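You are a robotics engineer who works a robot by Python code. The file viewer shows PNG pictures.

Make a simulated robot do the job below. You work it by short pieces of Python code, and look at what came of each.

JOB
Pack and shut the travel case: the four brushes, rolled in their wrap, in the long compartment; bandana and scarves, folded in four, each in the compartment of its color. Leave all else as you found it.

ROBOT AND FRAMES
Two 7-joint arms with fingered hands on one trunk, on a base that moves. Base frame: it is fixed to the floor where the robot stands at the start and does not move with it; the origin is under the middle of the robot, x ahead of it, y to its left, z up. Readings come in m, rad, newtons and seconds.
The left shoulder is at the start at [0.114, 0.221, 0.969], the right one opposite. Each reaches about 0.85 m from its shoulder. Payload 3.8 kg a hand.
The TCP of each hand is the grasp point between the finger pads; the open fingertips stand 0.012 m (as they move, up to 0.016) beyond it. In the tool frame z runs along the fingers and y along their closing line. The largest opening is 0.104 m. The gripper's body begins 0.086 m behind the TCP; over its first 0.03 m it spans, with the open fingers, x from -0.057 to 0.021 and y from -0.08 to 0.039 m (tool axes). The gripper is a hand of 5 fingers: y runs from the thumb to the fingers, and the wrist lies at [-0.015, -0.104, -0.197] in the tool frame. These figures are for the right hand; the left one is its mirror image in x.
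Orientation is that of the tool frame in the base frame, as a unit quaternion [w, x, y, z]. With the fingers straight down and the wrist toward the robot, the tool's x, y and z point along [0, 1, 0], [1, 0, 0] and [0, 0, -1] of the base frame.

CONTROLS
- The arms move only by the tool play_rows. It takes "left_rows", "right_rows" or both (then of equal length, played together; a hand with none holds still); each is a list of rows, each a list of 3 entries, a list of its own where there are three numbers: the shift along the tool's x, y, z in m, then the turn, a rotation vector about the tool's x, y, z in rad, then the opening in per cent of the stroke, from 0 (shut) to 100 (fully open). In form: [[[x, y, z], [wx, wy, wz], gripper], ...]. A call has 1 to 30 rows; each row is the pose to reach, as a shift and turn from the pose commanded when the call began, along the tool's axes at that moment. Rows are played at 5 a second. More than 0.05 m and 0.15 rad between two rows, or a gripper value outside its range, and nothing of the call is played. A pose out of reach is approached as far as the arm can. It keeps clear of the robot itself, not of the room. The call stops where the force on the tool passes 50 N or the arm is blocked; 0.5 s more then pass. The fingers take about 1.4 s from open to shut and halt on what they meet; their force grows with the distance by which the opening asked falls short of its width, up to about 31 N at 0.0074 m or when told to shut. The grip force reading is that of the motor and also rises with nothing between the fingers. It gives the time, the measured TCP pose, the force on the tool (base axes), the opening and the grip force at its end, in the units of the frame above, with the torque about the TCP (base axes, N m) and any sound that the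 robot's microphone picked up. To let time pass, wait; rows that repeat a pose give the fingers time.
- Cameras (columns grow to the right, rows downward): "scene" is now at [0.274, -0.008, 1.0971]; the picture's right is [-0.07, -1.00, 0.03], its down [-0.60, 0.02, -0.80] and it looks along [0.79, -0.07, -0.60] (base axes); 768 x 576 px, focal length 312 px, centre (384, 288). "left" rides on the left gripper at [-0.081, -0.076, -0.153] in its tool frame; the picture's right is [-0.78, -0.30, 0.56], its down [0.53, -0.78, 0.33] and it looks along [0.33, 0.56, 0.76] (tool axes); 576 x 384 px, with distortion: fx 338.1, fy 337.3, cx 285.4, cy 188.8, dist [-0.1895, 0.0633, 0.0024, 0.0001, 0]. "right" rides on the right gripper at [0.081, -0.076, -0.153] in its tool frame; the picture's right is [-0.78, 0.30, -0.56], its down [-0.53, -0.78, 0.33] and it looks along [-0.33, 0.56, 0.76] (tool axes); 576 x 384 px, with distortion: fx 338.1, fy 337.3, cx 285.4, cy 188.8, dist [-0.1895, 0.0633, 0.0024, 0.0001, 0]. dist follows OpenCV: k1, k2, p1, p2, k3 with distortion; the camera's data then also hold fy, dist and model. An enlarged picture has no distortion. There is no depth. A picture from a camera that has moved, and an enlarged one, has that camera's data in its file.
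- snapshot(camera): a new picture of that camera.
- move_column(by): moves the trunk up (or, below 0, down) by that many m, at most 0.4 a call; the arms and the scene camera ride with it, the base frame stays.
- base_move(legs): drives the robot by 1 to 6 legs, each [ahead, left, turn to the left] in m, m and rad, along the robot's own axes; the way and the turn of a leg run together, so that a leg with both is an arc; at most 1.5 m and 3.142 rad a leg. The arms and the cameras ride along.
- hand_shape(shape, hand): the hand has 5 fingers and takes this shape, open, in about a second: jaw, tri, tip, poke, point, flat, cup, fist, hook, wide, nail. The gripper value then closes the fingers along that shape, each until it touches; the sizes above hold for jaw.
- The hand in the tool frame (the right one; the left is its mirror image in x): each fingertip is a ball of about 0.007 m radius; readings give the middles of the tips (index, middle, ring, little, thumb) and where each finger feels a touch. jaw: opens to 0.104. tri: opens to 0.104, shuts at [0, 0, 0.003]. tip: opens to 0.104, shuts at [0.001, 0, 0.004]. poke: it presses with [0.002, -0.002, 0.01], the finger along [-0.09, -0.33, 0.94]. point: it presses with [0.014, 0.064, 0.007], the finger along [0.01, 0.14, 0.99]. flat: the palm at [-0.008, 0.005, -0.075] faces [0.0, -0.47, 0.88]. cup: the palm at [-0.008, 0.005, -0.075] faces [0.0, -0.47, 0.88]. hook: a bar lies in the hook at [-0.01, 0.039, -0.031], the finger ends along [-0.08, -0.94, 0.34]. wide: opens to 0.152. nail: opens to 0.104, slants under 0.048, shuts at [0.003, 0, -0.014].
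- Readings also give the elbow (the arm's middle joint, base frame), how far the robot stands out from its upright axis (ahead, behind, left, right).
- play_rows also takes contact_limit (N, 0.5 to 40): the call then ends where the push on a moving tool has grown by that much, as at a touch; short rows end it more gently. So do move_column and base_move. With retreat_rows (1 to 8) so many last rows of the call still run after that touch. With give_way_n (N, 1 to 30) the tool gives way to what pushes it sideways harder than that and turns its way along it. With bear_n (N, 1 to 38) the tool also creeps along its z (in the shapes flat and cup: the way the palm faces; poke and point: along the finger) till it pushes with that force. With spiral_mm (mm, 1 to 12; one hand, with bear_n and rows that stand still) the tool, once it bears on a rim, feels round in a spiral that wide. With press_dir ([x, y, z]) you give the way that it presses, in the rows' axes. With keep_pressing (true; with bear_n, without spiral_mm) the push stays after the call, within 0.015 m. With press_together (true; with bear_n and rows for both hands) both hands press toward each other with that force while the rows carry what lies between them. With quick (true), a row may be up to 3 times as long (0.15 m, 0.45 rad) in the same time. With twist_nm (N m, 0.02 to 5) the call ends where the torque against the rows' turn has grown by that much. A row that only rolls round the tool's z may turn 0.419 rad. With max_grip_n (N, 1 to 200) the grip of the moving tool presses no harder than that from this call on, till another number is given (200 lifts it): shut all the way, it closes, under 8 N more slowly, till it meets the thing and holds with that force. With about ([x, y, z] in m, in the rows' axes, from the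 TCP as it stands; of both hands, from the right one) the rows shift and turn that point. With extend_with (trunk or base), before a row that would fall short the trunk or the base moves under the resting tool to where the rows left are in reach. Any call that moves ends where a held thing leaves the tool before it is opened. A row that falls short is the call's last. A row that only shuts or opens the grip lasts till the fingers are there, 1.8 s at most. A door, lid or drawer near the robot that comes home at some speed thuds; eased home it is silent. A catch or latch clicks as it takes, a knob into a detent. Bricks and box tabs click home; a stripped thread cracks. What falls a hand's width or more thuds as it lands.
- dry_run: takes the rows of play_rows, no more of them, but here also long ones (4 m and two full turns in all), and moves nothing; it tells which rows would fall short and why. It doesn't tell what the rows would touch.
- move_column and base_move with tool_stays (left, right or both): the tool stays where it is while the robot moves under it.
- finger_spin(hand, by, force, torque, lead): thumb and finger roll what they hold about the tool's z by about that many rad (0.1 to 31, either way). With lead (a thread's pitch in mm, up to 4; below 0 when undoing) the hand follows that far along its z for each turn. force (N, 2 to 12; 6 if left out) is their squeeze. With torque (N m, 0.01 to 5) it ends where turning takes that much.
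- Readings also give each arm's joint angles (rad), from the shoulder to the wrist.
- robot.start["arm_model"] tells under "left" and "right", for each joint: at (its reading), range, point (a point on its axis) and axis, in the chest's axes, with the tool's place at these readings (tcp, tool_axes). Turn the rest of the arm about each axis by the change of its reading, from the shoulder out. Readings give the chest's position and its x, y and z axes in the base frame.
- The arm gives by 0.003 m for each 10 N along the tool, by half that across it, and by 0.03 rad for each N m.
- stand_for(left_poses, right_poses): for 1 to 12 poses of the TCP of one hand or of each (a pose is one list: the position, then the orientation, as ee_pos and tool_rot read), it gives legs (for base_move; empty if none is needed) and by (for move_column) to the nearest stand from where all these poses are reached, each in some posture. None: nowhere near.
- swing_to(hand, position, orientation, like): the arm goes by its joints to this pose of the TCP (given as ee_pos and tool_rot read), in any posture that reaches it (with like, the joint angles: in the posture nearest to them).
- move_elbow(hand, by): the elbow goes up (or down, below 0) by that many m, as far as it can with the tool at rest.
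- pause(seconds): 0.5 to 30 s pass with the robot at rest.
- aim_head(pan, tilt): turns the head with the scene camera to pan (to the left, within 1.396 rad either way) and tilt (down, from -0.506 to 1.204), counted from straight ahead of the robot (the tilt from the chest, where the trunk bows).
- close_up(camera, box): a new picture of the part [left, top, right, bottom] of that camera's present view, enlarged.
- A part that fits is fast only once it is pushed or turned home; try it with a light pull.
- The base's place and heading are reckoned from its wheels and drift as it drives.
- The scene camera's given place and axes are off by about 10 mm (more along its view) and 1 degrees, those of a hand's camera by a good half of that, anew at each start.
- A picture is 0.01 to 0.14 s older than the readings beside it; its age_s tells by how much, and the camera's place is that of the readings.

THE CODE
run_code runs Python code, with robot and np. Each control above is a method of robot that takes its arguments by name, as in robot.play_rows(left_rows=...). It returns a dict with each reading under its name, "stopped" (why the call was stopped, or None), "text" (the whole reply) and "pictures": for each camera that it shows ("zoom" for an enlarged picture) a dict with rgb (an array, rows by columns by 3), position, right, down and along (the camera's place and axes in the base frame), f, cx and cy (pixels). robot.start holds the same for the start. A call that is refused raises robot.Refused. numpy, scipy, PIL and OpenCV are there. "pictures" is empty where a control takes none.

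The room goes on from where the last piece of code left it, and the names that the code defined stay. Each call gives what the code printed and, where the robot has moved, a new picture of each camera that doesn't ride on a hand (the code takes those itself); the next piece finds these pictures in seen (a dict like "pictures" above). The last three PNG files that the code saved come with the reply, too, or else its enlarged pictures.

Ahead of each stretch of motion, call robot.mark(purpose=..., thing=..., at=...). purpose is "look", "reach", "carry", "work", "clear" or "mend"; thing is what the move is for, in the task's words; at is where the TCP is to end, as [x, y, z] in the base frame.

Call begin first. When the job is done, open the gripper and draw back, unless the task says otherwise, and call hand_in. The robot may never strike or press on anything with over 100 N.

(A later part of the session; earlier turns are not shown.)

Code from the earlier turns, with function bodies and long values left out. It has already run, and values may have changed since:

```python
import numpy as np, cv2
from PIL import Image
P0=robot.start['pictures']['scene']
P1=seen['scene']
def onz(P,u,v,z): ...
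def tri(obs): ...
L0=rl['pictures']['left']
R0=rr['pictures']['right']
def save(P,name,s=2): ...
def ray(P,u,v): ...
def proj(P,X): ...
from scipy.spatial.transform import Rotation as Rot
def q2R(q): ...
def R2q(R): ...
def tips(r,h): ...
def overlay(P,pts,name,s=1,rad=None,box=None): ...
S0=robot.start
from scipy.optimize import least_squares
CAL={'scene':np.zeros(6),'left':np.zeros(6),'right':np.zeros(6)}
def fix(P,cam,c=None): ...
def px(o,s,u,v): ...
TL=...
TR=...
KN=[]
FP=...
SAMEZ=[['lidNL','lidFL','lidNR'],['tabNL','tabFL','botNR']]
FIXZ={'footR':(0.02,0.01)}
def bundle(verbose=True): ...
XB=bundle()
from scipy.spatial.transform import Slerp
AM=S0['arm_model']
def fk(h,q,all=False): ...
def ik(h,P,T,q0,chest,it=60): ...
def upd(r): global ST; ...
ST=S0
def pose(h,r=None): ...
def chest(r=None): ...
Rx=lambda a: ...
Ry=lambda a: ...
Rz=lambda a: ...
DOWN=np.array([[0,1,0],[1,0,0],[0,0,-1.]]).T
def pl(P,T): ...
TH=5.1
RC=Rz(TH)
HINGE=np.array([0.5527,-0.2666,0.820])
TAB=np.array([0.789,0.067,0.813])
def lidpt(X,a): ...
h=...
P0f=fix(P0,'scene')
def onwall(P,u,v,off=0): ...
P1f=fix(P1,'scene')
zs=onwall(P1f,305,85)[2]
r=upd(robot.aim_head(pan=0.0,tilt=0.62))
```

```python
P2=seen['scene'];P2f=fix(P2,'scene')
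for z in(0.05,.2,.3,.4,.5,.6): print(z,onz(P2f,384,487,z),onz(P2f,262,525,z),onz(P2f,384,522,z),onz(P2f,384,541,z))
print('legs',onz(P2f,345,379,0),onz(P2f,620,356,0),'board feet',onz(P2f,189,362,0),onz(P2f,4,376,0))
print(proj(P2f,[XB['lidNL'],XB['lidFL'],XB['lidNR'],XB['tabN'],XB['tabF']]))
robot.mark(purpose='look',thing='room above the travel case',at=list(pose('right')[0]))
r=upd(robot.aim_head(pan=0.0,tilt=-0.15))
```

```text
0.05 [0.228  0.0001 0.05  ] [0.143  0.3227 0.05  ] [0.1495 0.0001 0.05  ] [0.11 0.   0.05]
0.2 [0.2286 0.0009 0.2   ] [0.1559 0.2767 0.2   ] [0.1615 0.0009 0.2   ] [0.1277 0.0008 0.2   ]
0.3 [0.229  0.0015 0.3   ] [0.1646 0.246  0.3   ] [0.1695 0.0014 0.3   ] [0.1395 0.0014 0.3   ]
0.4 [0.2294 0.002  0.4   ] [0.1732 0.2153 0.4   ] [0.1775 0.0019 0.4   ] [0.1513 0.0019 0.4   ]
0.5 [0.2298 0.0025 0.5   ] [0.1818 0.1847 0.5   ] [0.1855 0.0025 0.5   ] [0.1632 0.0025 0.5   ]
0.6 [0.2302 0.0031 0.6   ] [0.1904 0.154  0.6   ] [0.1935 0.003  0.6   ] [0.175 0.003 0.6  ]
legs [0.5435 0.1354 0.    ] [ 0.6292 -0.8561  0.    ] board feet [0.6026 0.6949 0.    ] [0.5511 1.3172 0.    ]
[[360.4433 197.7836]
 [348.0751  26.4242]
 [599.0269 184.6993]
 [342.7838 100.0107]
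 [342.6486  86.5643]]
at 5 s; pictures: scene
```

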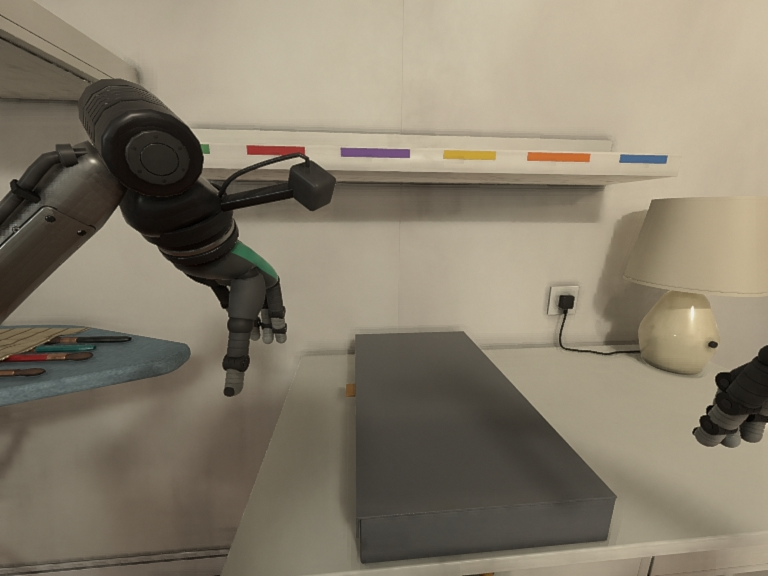

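```python
P3=seen['scene'];P3f=fix(P3,'scene')
b=onwall(P3f,605,185);print('shelf back',b,'front',onz(P3f,676,176,b[2]),onz(P3f,300,171,b[2]))
print('board shelf end',onz(P3f,135,68,1.41),onz(P3f,0,98,1.376))
print('shade',tri([(P3f,623,277),(fix(P0,'scene'),616,123)]))
print(proj(P3f,[XB['lidNL'],XB['lidFL'],XB['lidNR'],XB['tabN'],XB['tabF']]))
cp,cR=chest()
def chest_at(dx,dy,dth,dz=0):
    return Rz(dth)@cp+[dx,dy,dz],Rz(dth)@cR
for st in [(0.2,-0.02,5),(0.2,0.0,15),(0.22,0.0,10),(0.2,0.05,15),(0.2,-0.03,20)]:
  for a0,k in((45,1),(40,.8)):
    q=np.array(ST['right_joint angles']);out=[]
    for a in range(0,121,15):
        q,e,el=ik('right',lidpt(TAB,a),RC@Rx(-a0+k*a)@DOWN,q,chest_at(*st));out.append((round(e,3),round(q[3],2),round(q[5],2),round(el[2],2)))
    print(st,a0,k,[tuple(map(float,o)) for o in out[::2]])
```

```text
shelf back [ 1.1332 -0.59    1.2191] front [ 0.9258 -0.5911  1.2191] [0.8817 0.1627 1.2191]
board shelf end [0.9361 0.481  1.41  ] [0.9967 0.8192 1.376 ]
shade (array([ 1.1102, -0.666 ,  0.9722]), [array([-0.2,  0. ]), array([ 0.3, -0. ])])
[[356.3185 517.3979]
 [354.769  334.5049]
 [615.3953 496.5716]
 [345.8175 396.27  ]
 [346.689  383.636 ]]
(0.2, -0.02, 5) 45 1 [(0.183, 2.15, -1.99, 0.99), (0.144, 1.7, -1.55, 1.08), (0.0, 1.55, -1.37, 1.13), (0.0, 1.39, -1.3, 1.06), (0.0, 1.01, -1.35, 1.01)]
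(0.2, -0.02, 5) 40 0.8 [(0.177, 2.16, -1.99, 0.99), (0.141, 1.71, -1.54, 1.08), (0.0, 1.52, -1.43, 1.14), (0.0, 1.35, -1.41, 1.09), (0.0, 0.97, -1.46, 1.03)]
(0.2, 0.0, 15) 45 1 [(0.091, 1.98, -1.99, 0.98), (0.001, 1.76, -1.8, 1.09), (0.0, 1.7, -1.65, 1.06), (0.0, 1.43, -1.52, 1.02), (0.0, 0.95, -1.51, 0.99)]
(0.2, 0.0, 15) 40 0.8 [(0.081, 1.98, -1.99, 0.98), (0.012, 1.8, -1.99, 1.04), (0.0, 1.68, -1.89, 1.04), (0.0, 1.41, -1.77, 1.01), (0.0, 0.92, -1.71, 1.0)]
(0.22, 0.0, 10) 45 1 [(0.125, 2.09, -1.99, 0.98), (0.045, 1.92, -1.99, 1.02), (0.0, 1.71, -1.84, 1.03), (0.0, 1.48, -1.58, 1.0), (0.0, 1.05, -1.45, 0.99)]
(0.22, 0.0, 10) 40 0.8 [(0.115, 2.09, -1.99, 0.99), (0.047, 1.92, -1.99, 1.03), (0.0, 1.68, -1.9, 1.04), (0.0, 1.45, -1.77, 1.01), (0.0, 1.01, -1.64, 1.0)]
(0.2, 0.05, 15) 45 1 [(0.051, 1.95, -1.99, 0.99), (0.0, 1.86, -1.93, 1.04), (0.0, 1.7, -1.77, 1.03), (0.0, 1.3, -1.65, 1.01), (0.0, 0.5, -1.8, 1.01)]
(0.2, 0.05, 15) 40 0.8 [(0.038, 1.95, -1.99, 0.98), (0.0, 1.86, -1.95, 1.04), (0.0, 1.69, -1.85, 1.04), (0.0, 1.3, -1.78, 1.02), (0.0, 0.47, -1.89, 1.04)]
(0.2, -0.03, 20) 45 1 [(0.083, 1.92, -1.99, 0.99), (0.0, 1.76, -1.98, 1.05), (0.0, 1.75, -1.81, 1.04), (0.0, 1.52, -1.57, 1.0), (0.0, 1.11, -1.44, 0.98)]
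(0.2, -0.03, 20) 40 0.8 [(0.07, 1.92, -1.99, 0.98), (0.0, 1.76, -1.99, 1.05), (0.0, 1.72, -1.89, 1.05), (0.0, 1.5, -1.75, 1.01), (0.0, 1.08, -1.63, 0.99)]
at 5 s; pictures: none, as the robot has not moved
```

```python
robot.mark(purpose='reach',thing='tab of the travel case lid',at=[0.789,0.067,0.813])
r=upd(robot.move_column(by=0.22,tool_stays='both'))
print(r['text'])
r=upd(robot.aim_head(pan=0.0,tilt=0.6))
```

```text
time: 8.8
left_ee_pos: [0.5711, 0.1415, 0.9878]
left_tool_rot: [0.0, 0.707, 0.707, -0.001]
left_wrist_force: [-0.3, -0.1, -0.4]
left_moment: [-0.03, -0.03, 0.01]
left_gripper_width: 0.1037
left_grip_force: 0.0
left_shape: jaw
left_fingertips: [[-0.006, 0.058, 0.0034], [0.0112, 0.0588, 0.0039], [0.028, 0.0601, 0.0004], [0.043, 0.0567, -0.0194], [0.0, -0.0597, 0.0022]]
left_joint angles: [1.126, 0.705, -1.025, 1.756, 0.719, -1.403, 0.88]
left_elbow: [0.2418, 0.3942, 1.1156]
right_ee_pos: [0.4066, -0.2514, 0.9746]
right_tool_rot: [-0.001, 0.707, 0.707, 0.001]
right_wrist_force: [-0.2, -0.9, 0.5]
right_moment: [-0.01, -0.03, 0.0]
right_gripper_width: 0.1035
right_grip_force: 0.1
right_shape: jaw
right_fingertips: [[0.0048, 0.0576, 0.0028], [-0.0103, 0.06, 0.0031], [-0.0271, 0.0587, 0.0001], [-0.043, 0.0566, -0.0187], [0.0003, -0.0592, 0.0027]]
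right_joint angles: [0.318, 1.361, -0.379, 2.409, 0.822, -1.243, 0.965]
right_elbow: [0.0741, -0.5036, 1.1585]
trunk travel left (down, up): [-0.295, 0.161]
robot x, y, heading: [0.0003, 0.0013, 0.005]
stands out: [0.647, 0.316, 0.469, 0.578]
chest position: [-0.0089, -0.0001, 1.2233]
chest axes: [[0.9975, 0.0, -0.0707], [0.0, 1.0, 0.0], [0.0707, 0.0, 0.9975]]
head pan, tilt: [-0.002, -0.152]
at 10 s; pictures: scene
```

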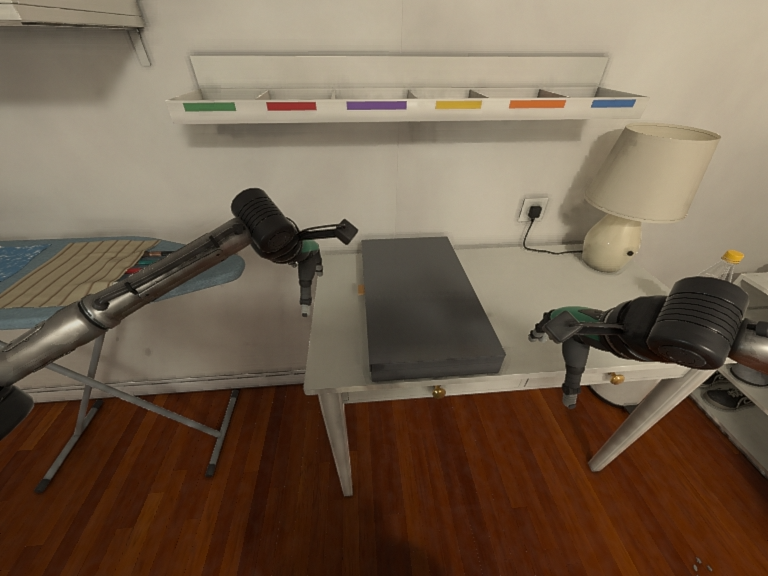

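```python
P4=seen['scene'];P4f=fix(P4,'scene')
print(proj(P4f,[XB['lidNL'],XB['lidFL'],XB['lidNR'],XB['botNR'],XB['tabN'],XB['tabF'],XB['knob'],XB['plug']]))
r=robot.close_up(camera='scene',box=[330,225,530,405]);Z4=r['pictures']['zoom']
def chest_at(dx,dy,dth,tr=0.295):
    pit=max(0,0.378+(tr-0.075)*(0.0708-0.378)/0.22)
    p=np.array([-0.0295+0.291*np.sin(pit),0,0.638+tr+0.291*np.cos(pit)])
    return Rz(dth)@p+[dx,dy,0],Rz(dth)@Ry(np.degrees(pit))
print(chest_at(0,0,0))
for st in [(0.24,0.0,5),(0.24,0.0,15),(0.24,0.05,15),(0.24,-0.03,20),(0.24,0.05,5)]:
  for a0,k in((45,1),(35,1),(35,.8)):
    q=np.array(ST['right_joint angles']);out=[]
    for a in range(0,121,15):
        q,e,el=ik('right',lidpt(TAB,a),RC@Rx(-a0+k*a)@DOWN,q,chest_at(*st));out.append((round(e,3),round(q[3],2),round(q[5],2),round(el[2],2)))
    print(st,a0,k,[tuple(map(float,o)) for o in out[::2]])
```

```text
[[369.623  363.5245]
 [361.0857 239.5266]
 [505.8887 354.2834]
 [498.7938 372.0467]
 [358.4327 293.7938]
 [358.2482 284.0935]
 [439.5418 392.7317]
 [534.3639 211.7676]]
(array([-0.0089,  0.    ,  1.2233]), array([[ 0.9975,  0.    ,  0.0707],
       [ 0.    ,  1.    ,  0.    ],
       [-0.0707,  0.    ,  0.9975]]))
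(0.24, 0.0, 5) 45 1 [(0.0, 0.54, -1.51, 1.07), (0.0, 1.55, -1.75, 1.06), (0.0, 1.85, -1.69, 1.06), (0.0, 1.62, -1.6, 1.05), (0.0, 0.77, -1.68, 1.09)]
(0.24, 0.0, 5) 35 1 [(0.0, 0.86, -1.53, 1.05), (0.0, 1.64, -1.66, 1.05), (0.0, 1.86, -1.58, 1.04), (0.0, 1.58, -1.52, 1.04), (0.0, 0.67, -1.68, 1.09)]
(0.24, 0.0, 5) 35 0.8 [(0.0, 0.86, -1.53, 1.05), (0.0, 1.59, -1.72, 1.05), (0.0, 1.84, -1.7, 1.06), (0.0, 1.65, -1.62, 1.06), (0.0, 0.93, -1.66, 1.09)]
(0.24, 0.0, 15) 45 1 [(0.0, 0.91, -1.7, 1.04), (0.0, 1.73, -1.83, 1.05), (0.0, 2.01, -1.71, 1.05), (0.0, 1.75, -1.6, 1.04), (0.0, 0.96, -1.71, 1.07)]
(0.24, 0.0, 15) 35 1 [(0.0, 1.12, -1.66, 1.03), (0.0, 1.81, -1.73, 1.04), (0.0, 2.01, -1.57, 1.05), (0.0, 1.71, -1.5, 1.03), (0.0, 0.88, -1.69, 1.06)]
(0.24, 0.0, 15) 35 0.8 [(0.0, 1.12, -1.66, 1.03), (0.0, 1.77, -1.79, 1.05), (0.0, 2.01, -1.72, 1.06), (0.0, 1.79, -1.61, 1.05), (0.0, 1.09, -1.68, 1.07)]
(0.24, 0.05, 15) 45 1 [(0.0, 1.16, -1.75, 1.03), (0.0, 1.86, -1.82, 1.05), (0.0, 2.02, -1.65, 1.06), (0.0, 1.64, -1.58, 1.06), (0.0, 0.56, -1.76, 1.12)]
(0.24, 0.05, 15) 35 1 [(0.0, 1.32, -1.69, 1.02), (0.0, 1.92, -1.7, 1.04), (0.0, 2.01, -1.5, 1.06), (0.0, 1.59, -1.5, 1.05), (0.0, 0.36, -1.78, 1.14)]
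(0.24, 0.05, 15) 35 0.8 [(0.0, 1.32, -1.69, 1.02), (0.0, 1.88, -1.77, 1.04), (0.0, 2.02, -1.66, 1.07), (0.0, 1.69, -1.58, 1.07), (0.0, 0.79, -1.7, 1.12)]
(0.24, -0.03, 20) 45 1 [(0.0, 0.87, -1.72, 1.05), (0.0, 1.74, -1.87, 1.05), (0.0, 2.06, -1.73, 1.05), (0.0, 1.86, -1.61, 1.03), (0.0, 1.17, -1.71, 1.04)]
(0.24, -0.03, 20) 35 1 [(0.0, 1.09, -1.69, 1.03), (0.0, 1.82, -1.77, 1.04), (0.0, 2.08, -1.59, 1.04), (0.0, 1.83, -1.51, 1.02), (0.0, 1.1, -1.67, 1.03)]
(0.24, -0.03, 20) 35 0.8 [(0.0, 1.09, -1.69, 1.03), (0.0, 1.77, -1.83, 1.05), (0.0, 2.06, -1.75, 1.06), (0.0, 1.89, -1.64, 1.04), (0.0, 1.28, -1.7, 1.05)]
(0.24, 0.05, 5) 45 1 [(0.0, 0.92, -1.62, 1.04), (0.0, 1.68, -1.75, 1.05), (0.0, 1.87, -1.66, 1.06), (0.0, 1.51, -1.6, 1.06), (0.008, 0.08, -1.72, 1.16)]
(0.24, 0.05, 5) 35 1 [(0.0, 1.11, -1.58, 1.03), (0.0, 1.75, -1.65, 1.04), (0.0, 1.86, -1.55, 1.05), (0.0, 1.46, -1.53, 1.06), (0.017, 0.44, -1.69, 1.17)]
(0.24, 0.05, 5) 35 0.8 [(0.0, 1.11, -1.58, 1.03), (0.0, 1.71, -1.71, 1.05), (0.0, 1.87, -1.67, 1.06), (0.0, 1.55, -1.61, 1.07), (0.0, 0.53, -1.69, 1.15)]
at 10 s; pictures: 028_zoom.png
```

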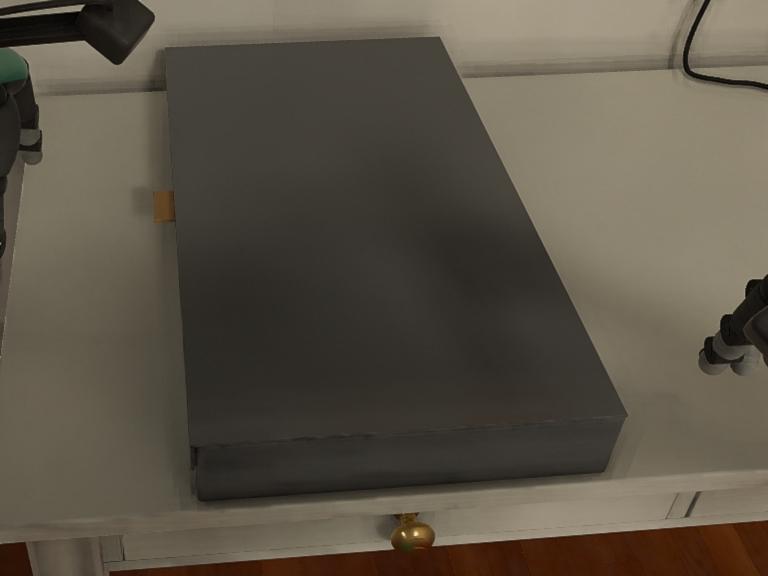

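```python
r=upd(robot.hand_shape(shape='tip',hand='right'))
print(r['right_fingertips'],r['right_gripper_width'])
R1=robot.snapshot(camera='right')['pictures']['right'];save(R1,'r.png',1.5)
r2=robot.close_up(camera='scene',box=[500,280,660,420])
Image.fromarray(r2['pictures']['zoom']['rgb']).save('z.png')
```

```text
[[-0.0004, 0.0578, 0.0021], [-0.0085, -0.0044, -0.0424], [-0.0262, -0.0072, -0.051], [-0.037, -0.0091, -0.056], [0.0003, -0.0592, 0.0027]] 0.0976
at 13 s; pictures: scene, r.png, z.png
```

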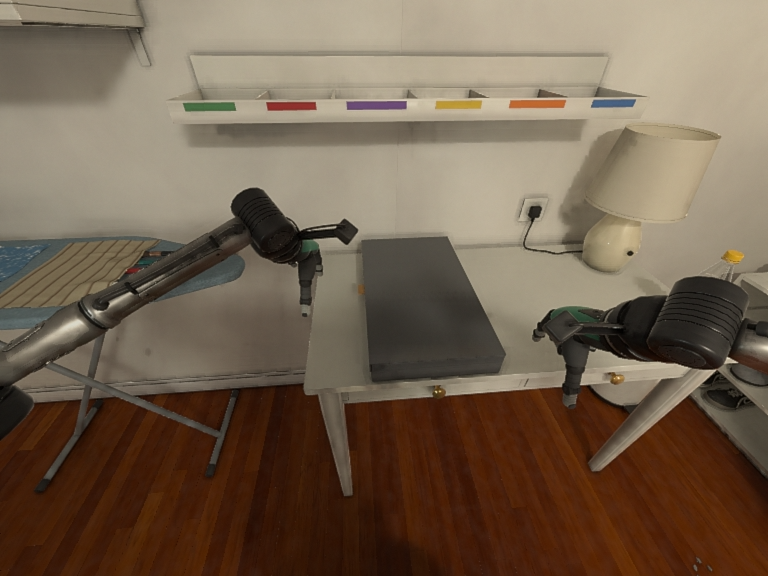

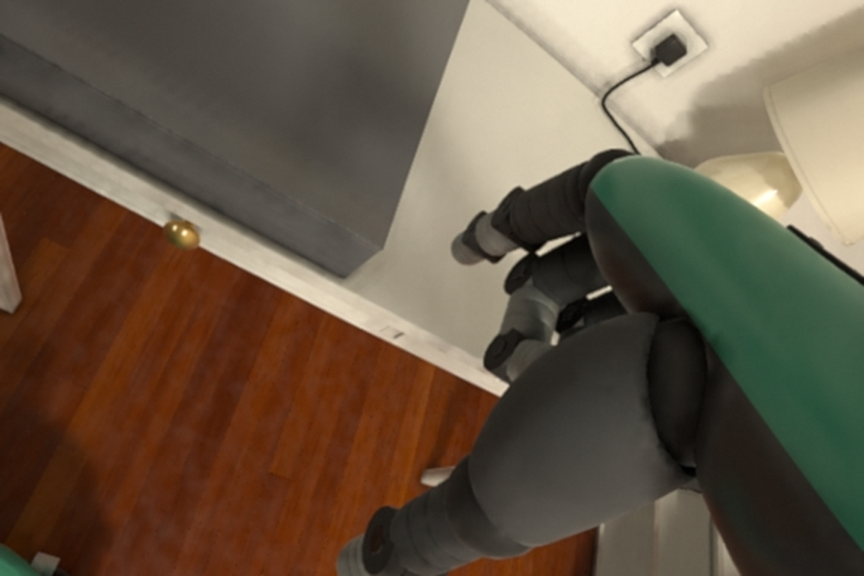

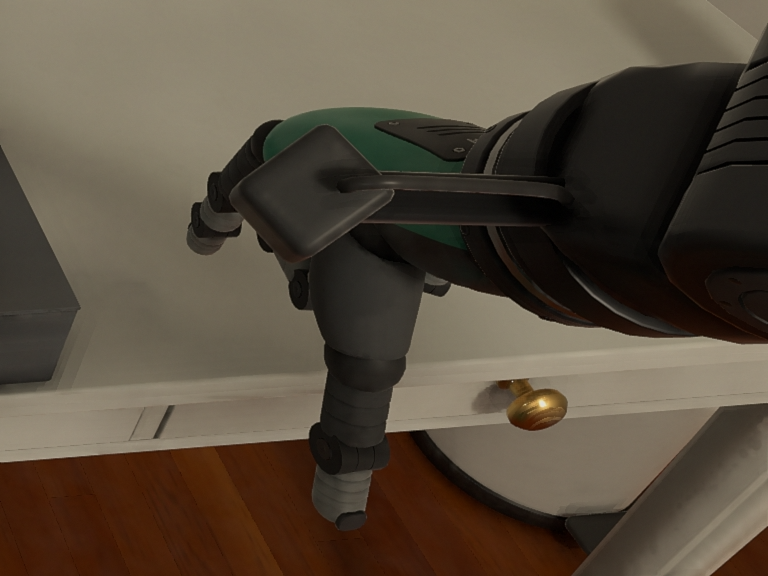

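```python
GR={'left':100.,'right':100.}
def smooth_path(P0,T0,g0,wps,step=0.04,rstep=0.13,n=None,blend=True):
    # wps: list of (P,T,g); returns dense absolute poses, evenly paced, corners rounded, eased at both ends
    Ps=[np.array(P0,float)];Ts=[T0];gs=[g0]
    for P,T,g in wps:
        Ps.append(Ps[-1] if P is None else np.array(P,float));Ts.append(Ts[-1] if T is None else T);gs.append(gs[-1] if g is None else g)
    c=[max(np.linalg.norm(Ps[i+1]-Ps[i])/step,Rot.from_matrix(Ts[i].T@Ts[i+1]).magnitude()/rstep,1e-3) for i in range(len(wps))]
    s=np.r_[0,np.cumsum(c)];N=n or max(1,int(np.ceil(s[-1]+(1 if s[-1]>2 else 0))))
    if N>=3:
        w=np.ones(N);w[0]=w[-1]=.5;u=np.cumsum(w)/w.sum()*s[-1]
    else: u=np.arange(1,N+1)/N*s[-1]
    u=np.minimum(u,s[-1]);sl=Slerp(s,Rot.from_matrix(Ts));Ps=np.array(Ps)
    f=lambda x:np.array([np.interp(x,s,Ps[:,k]) for k in range(3)])
    out=[]
    for x in u:
        d=min(0.7,x,s[-1]-x) if blend else 0
        out.append(((f(x-d)+f(x)+f(x+d))/3,sl(x).as_matrix(),float(np.interp(x,s,gs))))
    return out
def to_rows(P0,T0,path):
    return [[[float(v) for v in T0.T@(P-P0)],[float(v) for v in Rot.from_matrix(T0.T@T).as_rotvec()],float(np.clip(g,0,100))] for P,T,g in path]
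def brief(r,hs=('left','right')):
    print('t',r['time'],'stopped:',r['stopped'],('| sound: '+str([v for k,v in r.items() if 'sound' in k or 'heard' in k])) if any('sound' in k or 'heard' in k for k in r) else '')
    for h in hs: print(' ',h,r[h+'_ee_pos'],'F',r[h+'_wrist_force'],'w',r[h+'_gripper_width'],'gf',r[h+'_grip_force'],'q',r[h+'_joint angles'],'el',r[h+'_elbow'],[ (k,v) for k,v in r.items() if k.startswith(h) and 'touch' in k])
    known=('time','left_','right_','trunk travel','robot x','stands out','chest ','head pan','at ')
    ex=[l for l in r['text'].split('\n') if not l.startswith(known)]
    if ex: print('  NOTE:',' | '.join(ex))
def play(paths,dry=False,quiet=False,**kw):
    # paths: {hand: dense absolute path}
    N=max(len(p) for p in paths.values());paths={h:list(p)+[p[-1]]*(N-len(p)) for h,p in paths.items()}
    base={h:pose(h) for h in paths};i=0
    while i<N:
        j=min(N,i+30)
        a={h+'_rows':to_rows(*base[h],p[i:j]) for h,p in paths.items()}
        if dry:
            r=robot.dry_run(**a);print(r['text']);return r
        r=upd(robot.play_rows(**a,**kw))
        for h,p in paths.items(): GR[h]=p[j-1][2];base[h]=p[j-1][:2]
        i=j
        if r['stopped']: break
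    if not quiet: brief(r,list(paths))
    return r
def go(left=None,right=None,step=0.04,rstep=0.13,hold=0,blend=True,n=None,**kw):
    w={h:v for h,v in(('left',left),('right',right)) if v}
    N=n or max(len(smooth_path(*pose(h),GR[h],v,step,rstep)) for h,v in w.items())
    paths={h:smooth_path(*pose(h),GR[h],v,step,rstep,N,blend) for h,v in w.items()}
    for h in paths: paths[h]+= [paths[h][-1]]*hold
    return play(paths,**kw)
def drive(x,y,th,**kw):
    X,Y,H=ST['robot x, y, heading'];d=Rz(-np.degrees(H))@[x-X,y-Y,0];dt=np.radians(th)-H
    # arc leg whose chord is d
    k=1 if abs(dt)<1e-6 else (dt/2)/np.sin(dt/2);v=k*Rz(-np.degrees(dt/2))@d
    r=upd(robot.base_move(legs=[[float(v[0]),float(v[1]),float(dt)]],**kw));print('base',r['robot x, y, heading'],r['stopped'],'t',r['time']);return r
robot.mark(purpose='reach',thing='tab of the travel case lid',at=[0.789,0.067,0.813])
r=go(left=[([0.33,0.27,1.02],DOWN,100)],right=[([0.44,-0.10,0.97],Rx(-20)@DOWN,70)])
r=drive(0.235,0.0,12)
brief(r)
```

```text
t 15.1 stopped: None 
  left [0.382, 0.2425, 1.0129] F [-0.6, -0.4, -0.5] w 0.1037 gf 0.0 q [0.838, 1.527, -0.806, 2.512, 0.965, -1.229, 1.07] el [0.0711, 0.5099, 1.2092] []
  right [0.4366, -0.111, 0.9682] F [0.1, 0.1, -0.3] w 0.0764 gf 0.2 q [0.84, 0.541, -0.99, 2.159, 0.251, -1.957, 0.869] el [0.2246, -0.3499, 1.0437] []
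  NOTE: left hand out of reach, approached as far as the arm can: row 7 (row 7: joint 4 at its end (1 is at the shoulder); short by 0.04 m and 0.0 rad) | left joints allow a turn about the tool's z of: [4.014, 0.0] | right joints allow a turn about the tool's z of: [0.175, -4.014]
base [0.2332, 0.001, 0.214] None t 17.6
t 17.6 stopped: None 
  left [0.5538, 0.3211, 1.0129] F [-0.6, -0.2, 0.4] w 0.1037 gf 0.0 q [0.84, 1.529, -0.805, 2.51, 0.97, -1.225, 1.068] el [0.1927, 0.5118, 1.2098] []
  right [0.6836, -0.013, 0.9698] F [-0.7, -0.5, 0.0] w 0.0756 gf 0.0 q [0.838, 0.543, -0.988, 2.159, 0.251, -1.957, 0.869] el [0.5279, -0.2917, 1.0404] []
at 18 s; pictures: scene
```

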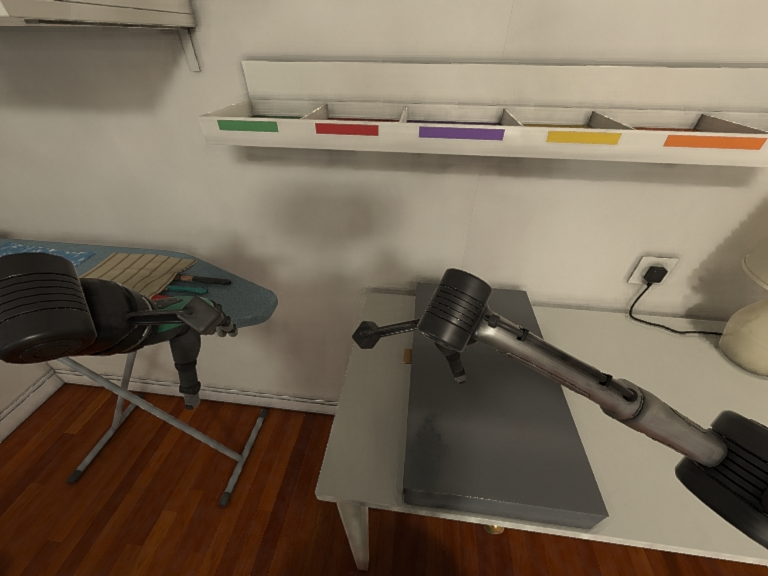

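```python
def snap(cam):
    return fix(robot.snapshot(camera=cam)['pictures'][cam],cam)
def zoom(cam,box,raw=False):
    P=robot.close_up(camera=cam,box=[int(round(b)) for b in box])['pictures']['zoom'];Q=fix(P,cam);Q['raw']=P;return Q
def zoom_at(cam,Pf,X,w):
    u,v=proj(Pf,X);W,H=(768,576) if cam=='scene' else (576,384);hh=w*H/W
    u=np.clip(u,w/2,W-w/2);v=np.clip(v,hh/2,H-hh/2)
    return zoom(cam,[u-w/2,v-hh/2,u+w/2,v+hh/2])
P5=seen['scene'];P5f=fix(P5,'scene')
print(proj(P5f,[XB['lidNL'],XB['lidFL'],XB['lidNR'],XB['botNR'],XB['tabN'],XB['tabF']]))
R2=snap('right');Za=zoom_at('scene',P5f,TAB,128);Zb=zoom_at('right',R2,TAB,120)
overlay(Za,[XB['tabN'],XB['tabF']],'a.png');overlay(Zb,[XB['tabN'],XB['tabF']],'b.png');overlay(R2,[XB['tabN'],XB['tabF'],XB['lidFL']],'c.png',1.5)
print({k:v for k,v in Zb['raw'].items() if k!='rgb'})
```

```text
[[405.4331 485.6625]
 [418.7534 281.7673]
 [610.4768 516.1434]
 [591.6316 529.1891]
 [405.4105 361.9779]
 [407.0746 346.9452]]
{'position': array([0.5807, 0.0909, 1.0872]), 'right': array([ 0.4099, -0.4805,  0.7753]), 'down': array([-0.6235, -0.768 , -0.1464]), 'along': array([ 0.6658, -0.4234, -0.6144]), 'f': 1416.2, 'cx': 868.9, 'cy': 570.3, 'age_s': 0.025}
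at 18 s; pictures: a.png, b.png, c.png
```

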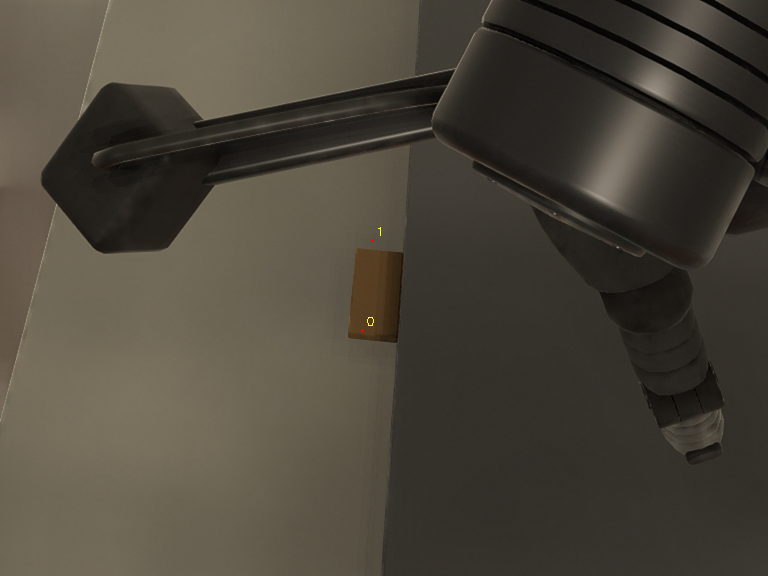

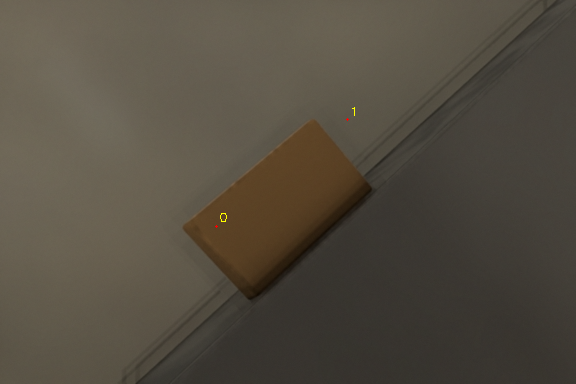

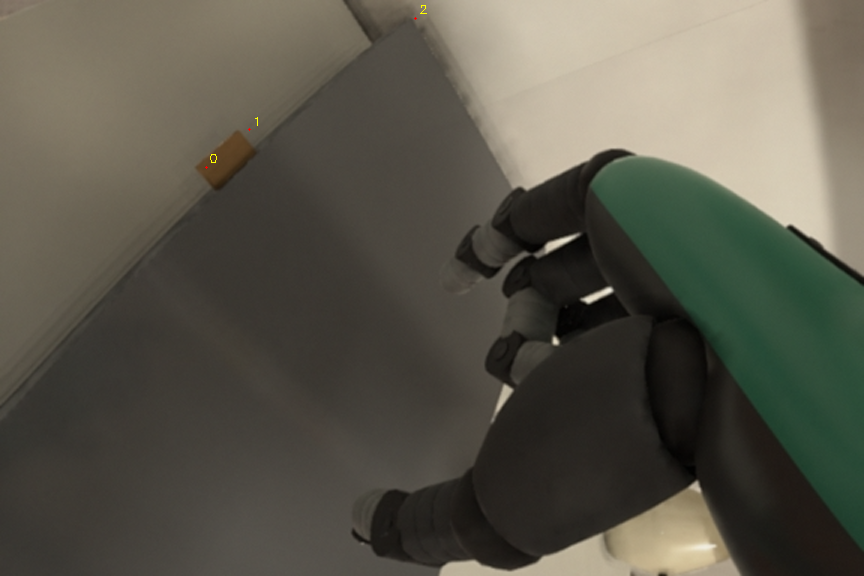

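```python
print(tri([(Za,349,336),(Zb,184,227)]),tri([(Za,358,249),(Zb,313,120)]))
for z in(.81,.815): print(onz(Za,349,336,z),onz(Za,358,249,z),onz(Zb,184,227,z),onz(Zb,313,120,z),onz(Zb,372,188,z))
TAB=np.array([0.783,0.071,0.813])
Tg=RC@Rx(-35)@DOWN
pre=TAB-0.045*Tg[:,2]
r=go(right=[(pre,Tg,65)],dry=True)
r=go(right=[(pre,Tg,65)])
R3=snap('right');Zc=zoom_at('right',R3,TAB,200);save(Zc,'b.png',1.5);save(R3,'c.png',1.5)
print(ST['right_fingertips'])
```

```text
(array([0.7517, 0.0755, 0.8304]), [array([-0.3,  0.3]), array([0.9, 0.2])]) (array([0.7898, 0.0788, 0.8316]), [array([-0.6,  1.4]), array([ 2.7, -0.8])])
[0.7676 0.0772 0.81  ] [0.8087 0.0807 0.81  ] [0.7649 0.0752 0.81  ] [0.8066 0.0789 0.81  ] [0.8088 0.0611 0.81  ]
[0.7637 0.0767 0.815 ] [0.8045 0.0802 0.815 ] [0.7616 0.0753 0.815 ] [0.8026 0.0789 0.815 ] [0.8047 0.0615 0.815 ]
every row is in reach
right fingertips at the last pose, as now bent (base frame): [[0.826, 0.098, 0.845], [0.775, 0.116, 0.893], [0.773, 0.107, 0.908], [0.773, 0.102, 0.92], [0.736, 0.091, 0.846]]
t 19.6 stopped: None 
  right [0.7822, 0.0958, 0.8491] F [0.1, 0.1, -0.9] w 0.0683 gf 0.0 q [1.033, -0.059, -1.279, 1.019, 0.059, -1.688, 0.911] el [0.537, -0.1146, 1.0646] []
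  NOTE: right joints allow a turn about the tool's z of: [0.524, -1.571]
[[0.0002, 0.0397, 0.0044], [-0.0092, -0.0037, -0.0473], [-0.0252, -0.0074, -0.0552], [-0.0361, -0.008, -0.0617], [0.0005, -0.0407, 0.003]]
at 20 s; pictures: scene, b.png, c.png
```

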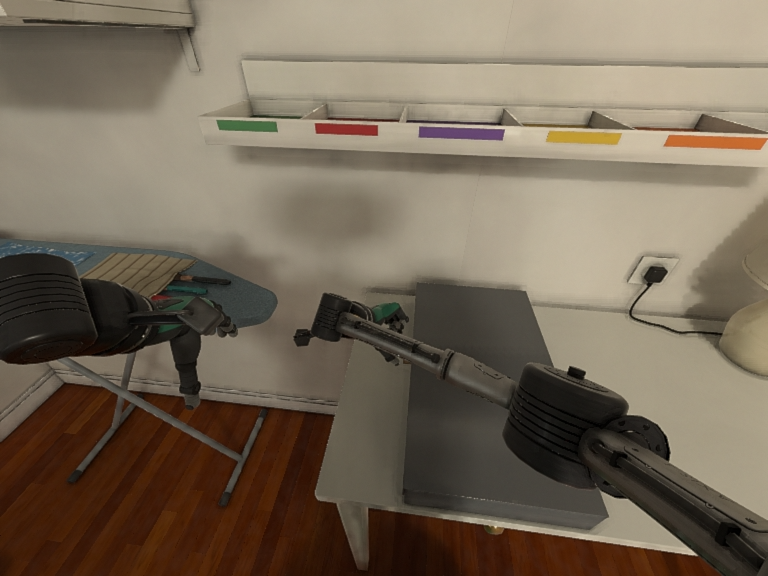

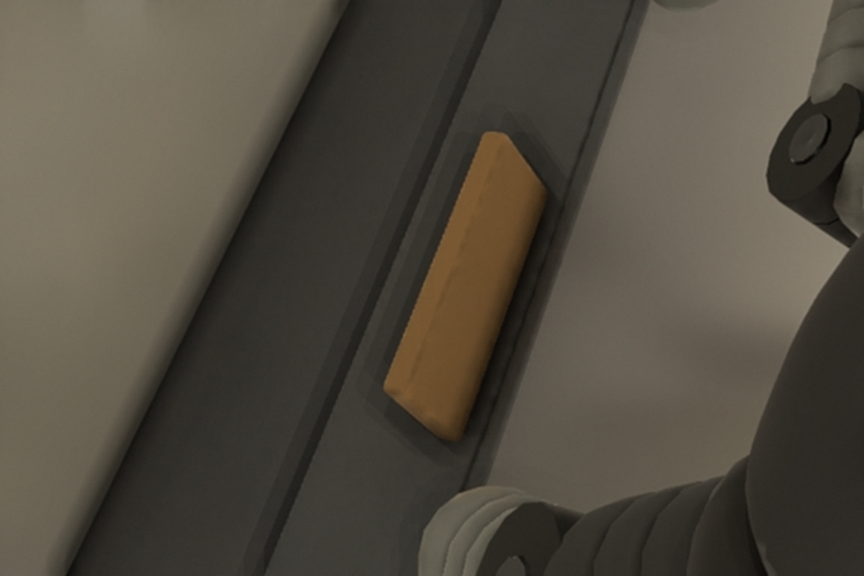

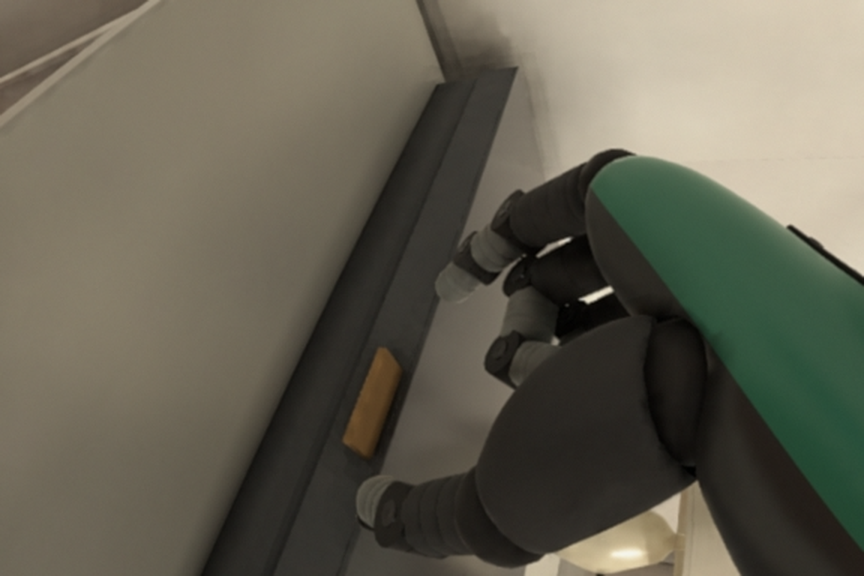

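```python
a=tri([(Za,349,334),(Zb,192,226),(Zc,406/1.5,402/1.5)]);b=tri([(Za,358,249),(Zb,313,120),(Zc,503/1.5,133/1.5)]);c=tri([(Za,403,253),(Zb,372,188),(Zc,546/1.5,190/1.5)])
print(a,b,c,sep='\n')
print('lidFL',tri([(R2,414/1.5,20/1.5),(R3,517/1.5,67/1.5),(P5f,417,282)]))
print(onz(P5f,403,488,.822),onz(P5f,608,515,.822),onz(P5f,417,282,.822),onz(P5f,526,291,.822))
```

```text
(array([0.7609, 0.0757, 0.8193]), [array([2.1, 1.3]), array([-1.1, -5.4]), array([-0.3,  1. ])])
(array([0.8018, 0.0795, 0.8177]), [array([1.1, 1.1]), array([ 2.6, -5.4]), array([-2.6,  2.4])])
(array([0.8033, 0.0624, 0.8182]), [array([1.6, 0.9]), array([ 1.5, -5.5]), array([-2.1,  2.2])])
lidFL (array([1.0478, 0.0827, 0.8223]), [array([-0.8, -2.5]), array([-0.5,  1.1]), array([0.9, 0.1])])
[0.5229 0.0362 0.822 ] [ 0.5536 -0.2638  0.822 ] [1.048  0.0855 0.822 ] [ 1.0746 -0.2145  0.822 ]
at 20 s; pictures: none, as the robot has not moved
```

```python
TAB=np.array([0.7815,0.0715,0.8148]);HINGE=np.array([0.5536,-0.264,0.820])
G0=TAB-0.004*Tg[:,2]
r=go(right=[(G0,Tg,62)],step=0.025,contact_limit=6)
if not r['stopped']:
    r=go(right=[(G0,Tg,0)],max_grip_n=16)
print(ST['right_fingertips'])
R4=snap('right');Zc=zoom_at('right',R4,TAB,250);save(Zc,'b.png',1.5)
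```

```text
t 21.5 stopped: None 
  right [0.7817, 0.0741, 0.8178] F [0.2, -0.5, 0.0] w 0.0653 gf 0.0 q [1.016, 0.007, -1.36, 1.045, 0.099, -1.646, 0.972] el [0.5424, -0.1321, 1.0555] []
  NOTE: right joints allow a turn about the tool's z of: [0.524, -1.745]
t 22.2 stopped: None 
  right [0.7787, 0.0744, 0.8177] F [0.0, 0.6, -0.7] w 0.0518 gf 0.0 q [1.014, 0.014, -1.361, 1.061, 0.099, -1.646, 0.967] el [0.5409, -0.1342, 1.0521] []
  NOTE: right joints allow a turn about the tool's z of: [0.524, -1.745]
[[-0.0003, 0.0303, 0.0033], [-0.0092, -0.0037, -0.0473], [-0.0252, -0.0074, -0.0552], [-0.0375, -0.0079, -0.0622], [-0.0003, -0.0334, 0.0031]]
at 22 s; pictures: scene, b.png
```

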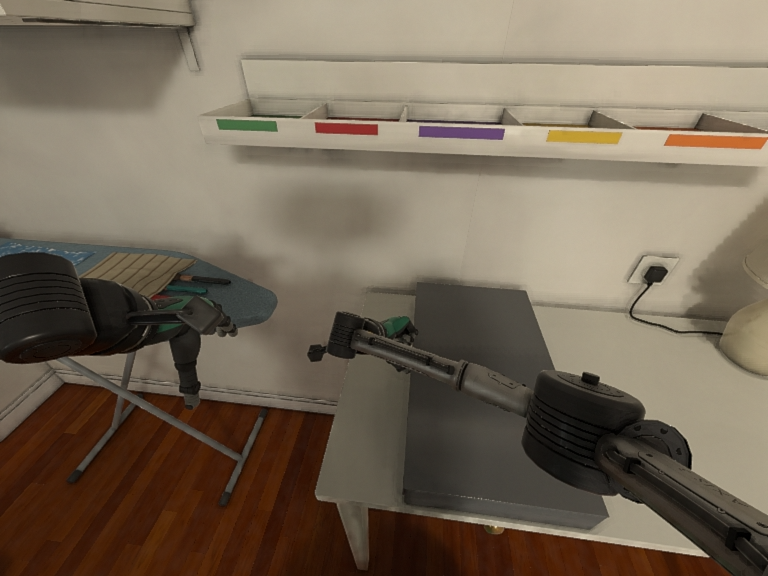

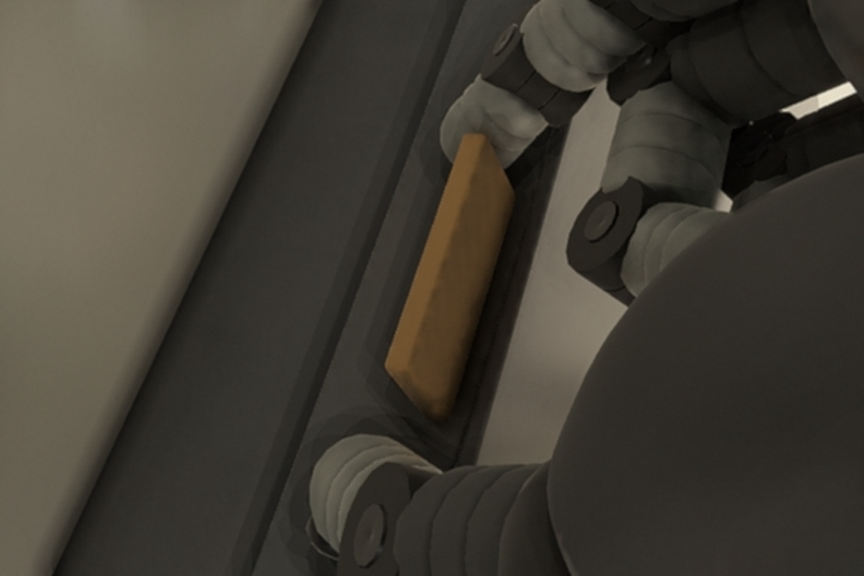

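```python
def grip(left=None,right=None,n=1,**kw):
    a={h+'_rows':[[[0,0,0],[0,0,0],float(g)]]*n for h,g in(('left',left),('right',right)) if g is not None}
    r=upd(robot.play_rows(**a,**kw))
    for h,g in(('left',left),('right',right)):
        if g is not None: GR[h]=float(g)
    brief(r,[k[:-5] for k in a]);return r
r=grip(right=0,max_grip_n=16)
print(r['text'])
R4=snap('right');Zc=zoom_at('right',R4,TAB,250);save(Zc,'b.png',1.5)
```

```text
t 23.2 stopped: None 
  right [0.7786, 0.0744, 0.8176] F [-0.3, -0.6, 0.4] w 0.0384 gf 6.0 q [1.014, 0.014, -1.361, 1.059, 0.099, -1.648, 0.967] el [0.5409, -0.1342, 1.0521] [('right_touch', [None, None, None, None, [0.0002, -0.0172, 0.003]])]
  NOTE: right joints allow a turn about the tool's z of: [0.524, -1.745]
time: 23.2
left_ee_pos: [0.5553, 0.3196, 1.013]
left_tool_rot: [0.0, 0.626, 0.78, -0.001]
left_wrist_force: [0.1, 0.9, -0.1]
left_mean force: [0.01, -0.16, 0.13]
left_moment: [0.01, 0.01, -0.02]
left_gripper_width: 0.1037
left_grip_force: 0.0
left_shape: jaw
left_fingertips: [[-0.006, 0.058, 0.0034], [0.0112, 0.0588, 0.0039], [0.028, 0.0601, 0.0004], [0.043, 0.0567, -0.0194], [0.0, -0.0597, 0.0022]]
left_joint angles: [0.84, 1.529, -0.805, 2.51, 0.97, -1.225, 1.068]
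left_elbow: [0.1927, 0.5118, 1.2098]
right_ee_pos: [0.7786, 0.0744, 0.8176]
right_tool_rot: [0.223, 0.641, 0.705, -0.205]
right_wrist_force: [-0.3, -0.6, 0.4]
right_mean force: [0.61, 0.19, -0.11]
right_moment: [0.0, 0.02, 0.01]
right_gripper_width: 0.0384
right_grip_force: 6.0
right_shape: tip
right_fingertips: [[-0.0006, 0.0304, 0.0045], [-0.0092, -0.0037, -0.0473], [-0.0252, -0.0074, -0.0552], [-0.0375, -0.0079, -0.0622], [0.0013, -0.0236, 0.0029]]
right_touch: [-, -, -, -, [0.0002, -0.0172, 0.003]]
right_joint angles: [1.014, 0.014, -1.361, 1.059, 0.099, -1.648, 0.967]
right_elbow: [0.5409, -0.1342, 1.0521]
right joints allow a turn about the tool's z of: [0.524, -1.745]
trunk travel left (down, up): [-0.294, 0.162]
robot x, y, heading: [0.2332, 0.0009, 0.214]
stands out: [0.603, 0.392, 0.579, 0.309]
chest position: [0.2254, -0.0017, 1.2229]
chest axes: [[0.974, 0.2154, -0.0706], [-0.216, 0.9764, -0.0001], [0.0689, 0.0154, 0.9975]]
head pan, tilt: [-0.002, 0.599]
at 23 s; pictures: scene, b.png
```

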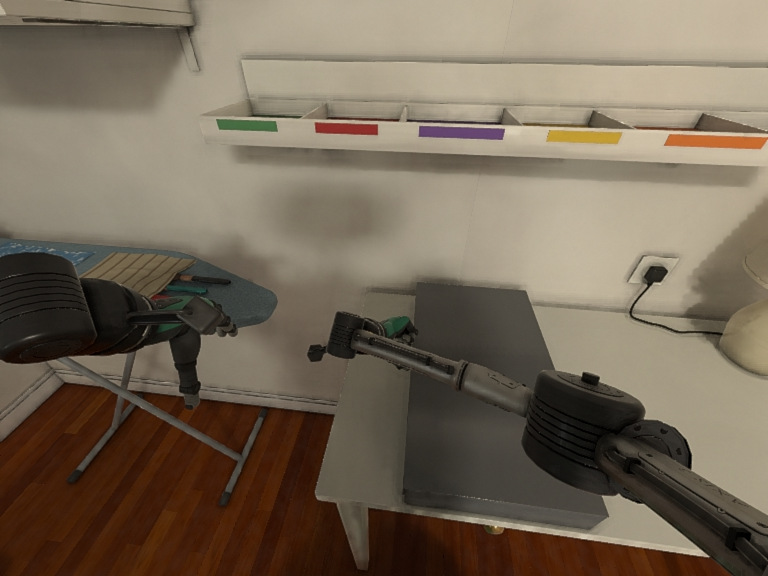

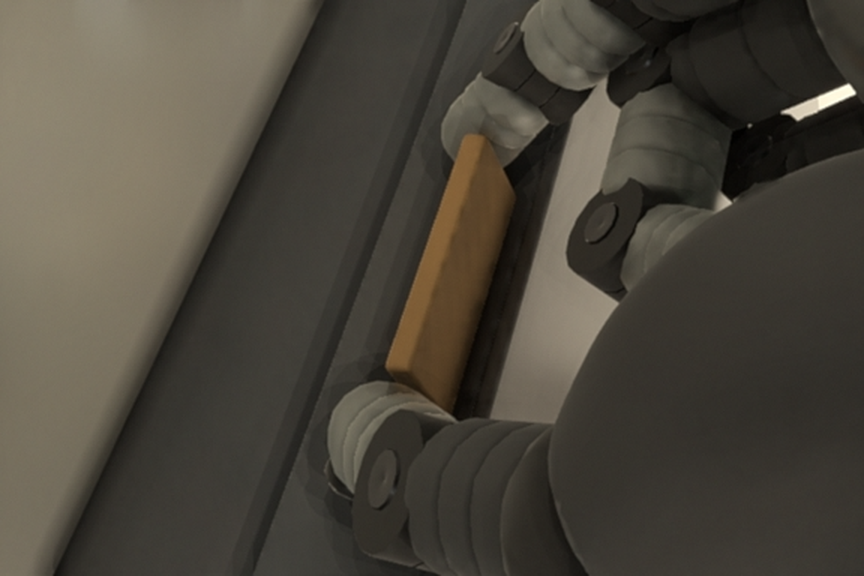

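```python
def lidarc(Pg,Tg_,a0,a1,da,g=0,k=1):
    n=int(np.ceil(abs(a1-a0)/da));w=np.ones(n);
    if n>=3:w[0]=w[-1]=.5
    aa=a0+(a1-a0)*np.cumsum(w)/w.sum()
    return [(lidpt(Pg,a),RC@Rx(k*a)@RC.T@Tg_,g) for a in aa]
r=grip(right=0)
PG,TG=pose('right')
robot.mark(purpose='work',thing='lid of the travel case (open it)',at=list(lidpt(PG,100)))
r=play({'right':lidarc(PG,TG,0,14,2.5)})
print(r['right_fingertips'],r['right_moment'])
R4=snap('right');save(R4,'b.png',1.5)
```

```text
t 24.0 stopped: None 
  right [0.7786, 0.0744, 0.818] F [-1.1, 1.8, -0.1] w 0.022 gf 12.9 q [1.014, 0.012, -1.361, 1.059, 0.099, -1.648, 0.969] el [0.5394, -0.1327, 1.0556] [('right_touch', [None, None, None, None, [-0.0041, -0.0156, -0.0157]])]
  NOTE: right joints allow a turn about the tool's z of: [0.524, -1.745]
t 25.7 stopped: None 
  right [0.7813, 0.0645, 0.894] F [-0.8, 2.4, -1.3] w 0.0092 gf 7.4 q [1.037, 0.234, -1.199, 1.463, 0.22, -1.71, 0.981] el [0.5615, -0.1958, 1.0663] [('right_touch', [[-0.0039, 0.0204, -0.0201], None, None, None, None])]
  NOTE: right joints allow a turn about the tool's z of: [0.698, -2.094]
[[0.002, 0.0071, 0.0021], [-0.0094, -0.003, -0.0589], [-0.0247, -0.0043, -0.0652], [-0.0362, -0.006, -0.0698], [0.0016, -0.0025, 0.0008]] [-0.01, -0.04, 0.0]
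at 26 s; pictures: scene, b.png
```

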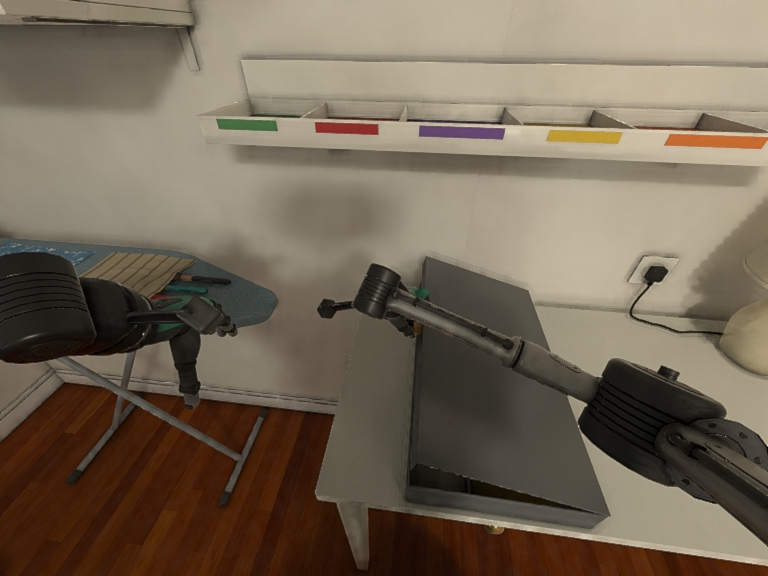

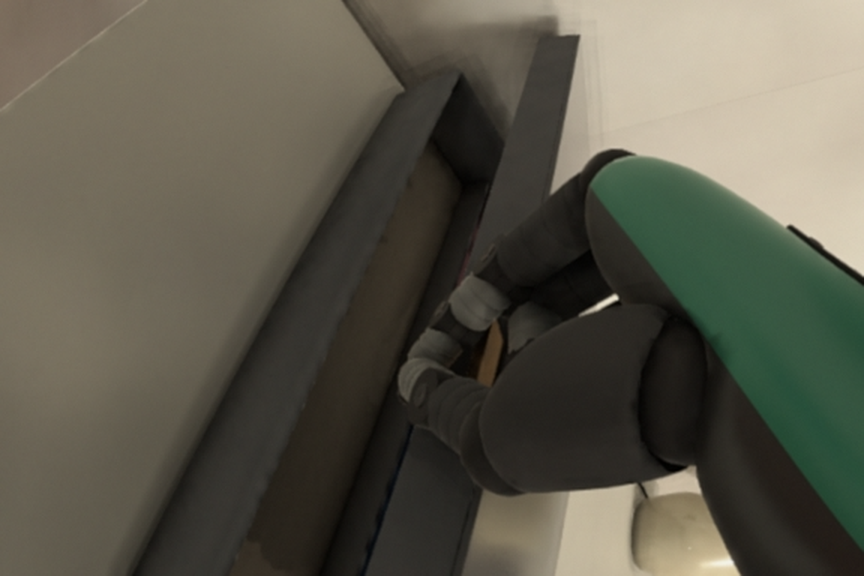

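```python
PG2=PG+RC@np.array([0,0.002,0])
p=lidarc(PG2,TG,14,80,5.5)
play({'right':p},dry=True)
r=play({'right':p})
print(r['right_fingertips'],r['right_moment'])
R4=snap('right');save(R4,'b.png',1.5)
```

```text
every row is in reach
right fingertips at the last pose, as now bent (base frame): [[0.808, -0.181, 1.135], [0.802, -0.232, 1.17], [0.802, -0.248, 1.163], [0.802, -0.26, 1.158], [0.799, -0.183, 1.136]]
t 27.5 stopped: stopped in row 7 (right hand): the held thing left the tool; the commanded pose is now the measured one 
  right [0.7859, 0.0079, 1.0211] F [-0.8, 1.1, -0.1] w 0.0002 gf 16.1 q [0.958, 0.569, -0.78, 1.899, 0.553, -1.653, 0.967] el [0.5495, -0.2981, 1.0742] []
  NOTE: right joints allow a turn about the tool's z of: [2.269, -2.967] | stopped in row 7 (right hand): the held thing left the tool; the commanded pose is now the measured one
[[0.002, 0.0054, 0.0039], [-0.0087, -0.0039, -0.0534], [-0.025, -0.0075, -0.0609], [-0.0363, -0.0079, -0.0666], [0.001, -0.003, 0.0038]] [-0.04, 0.02, -0.03]
at 27 s; pictures: scene, b.png
```

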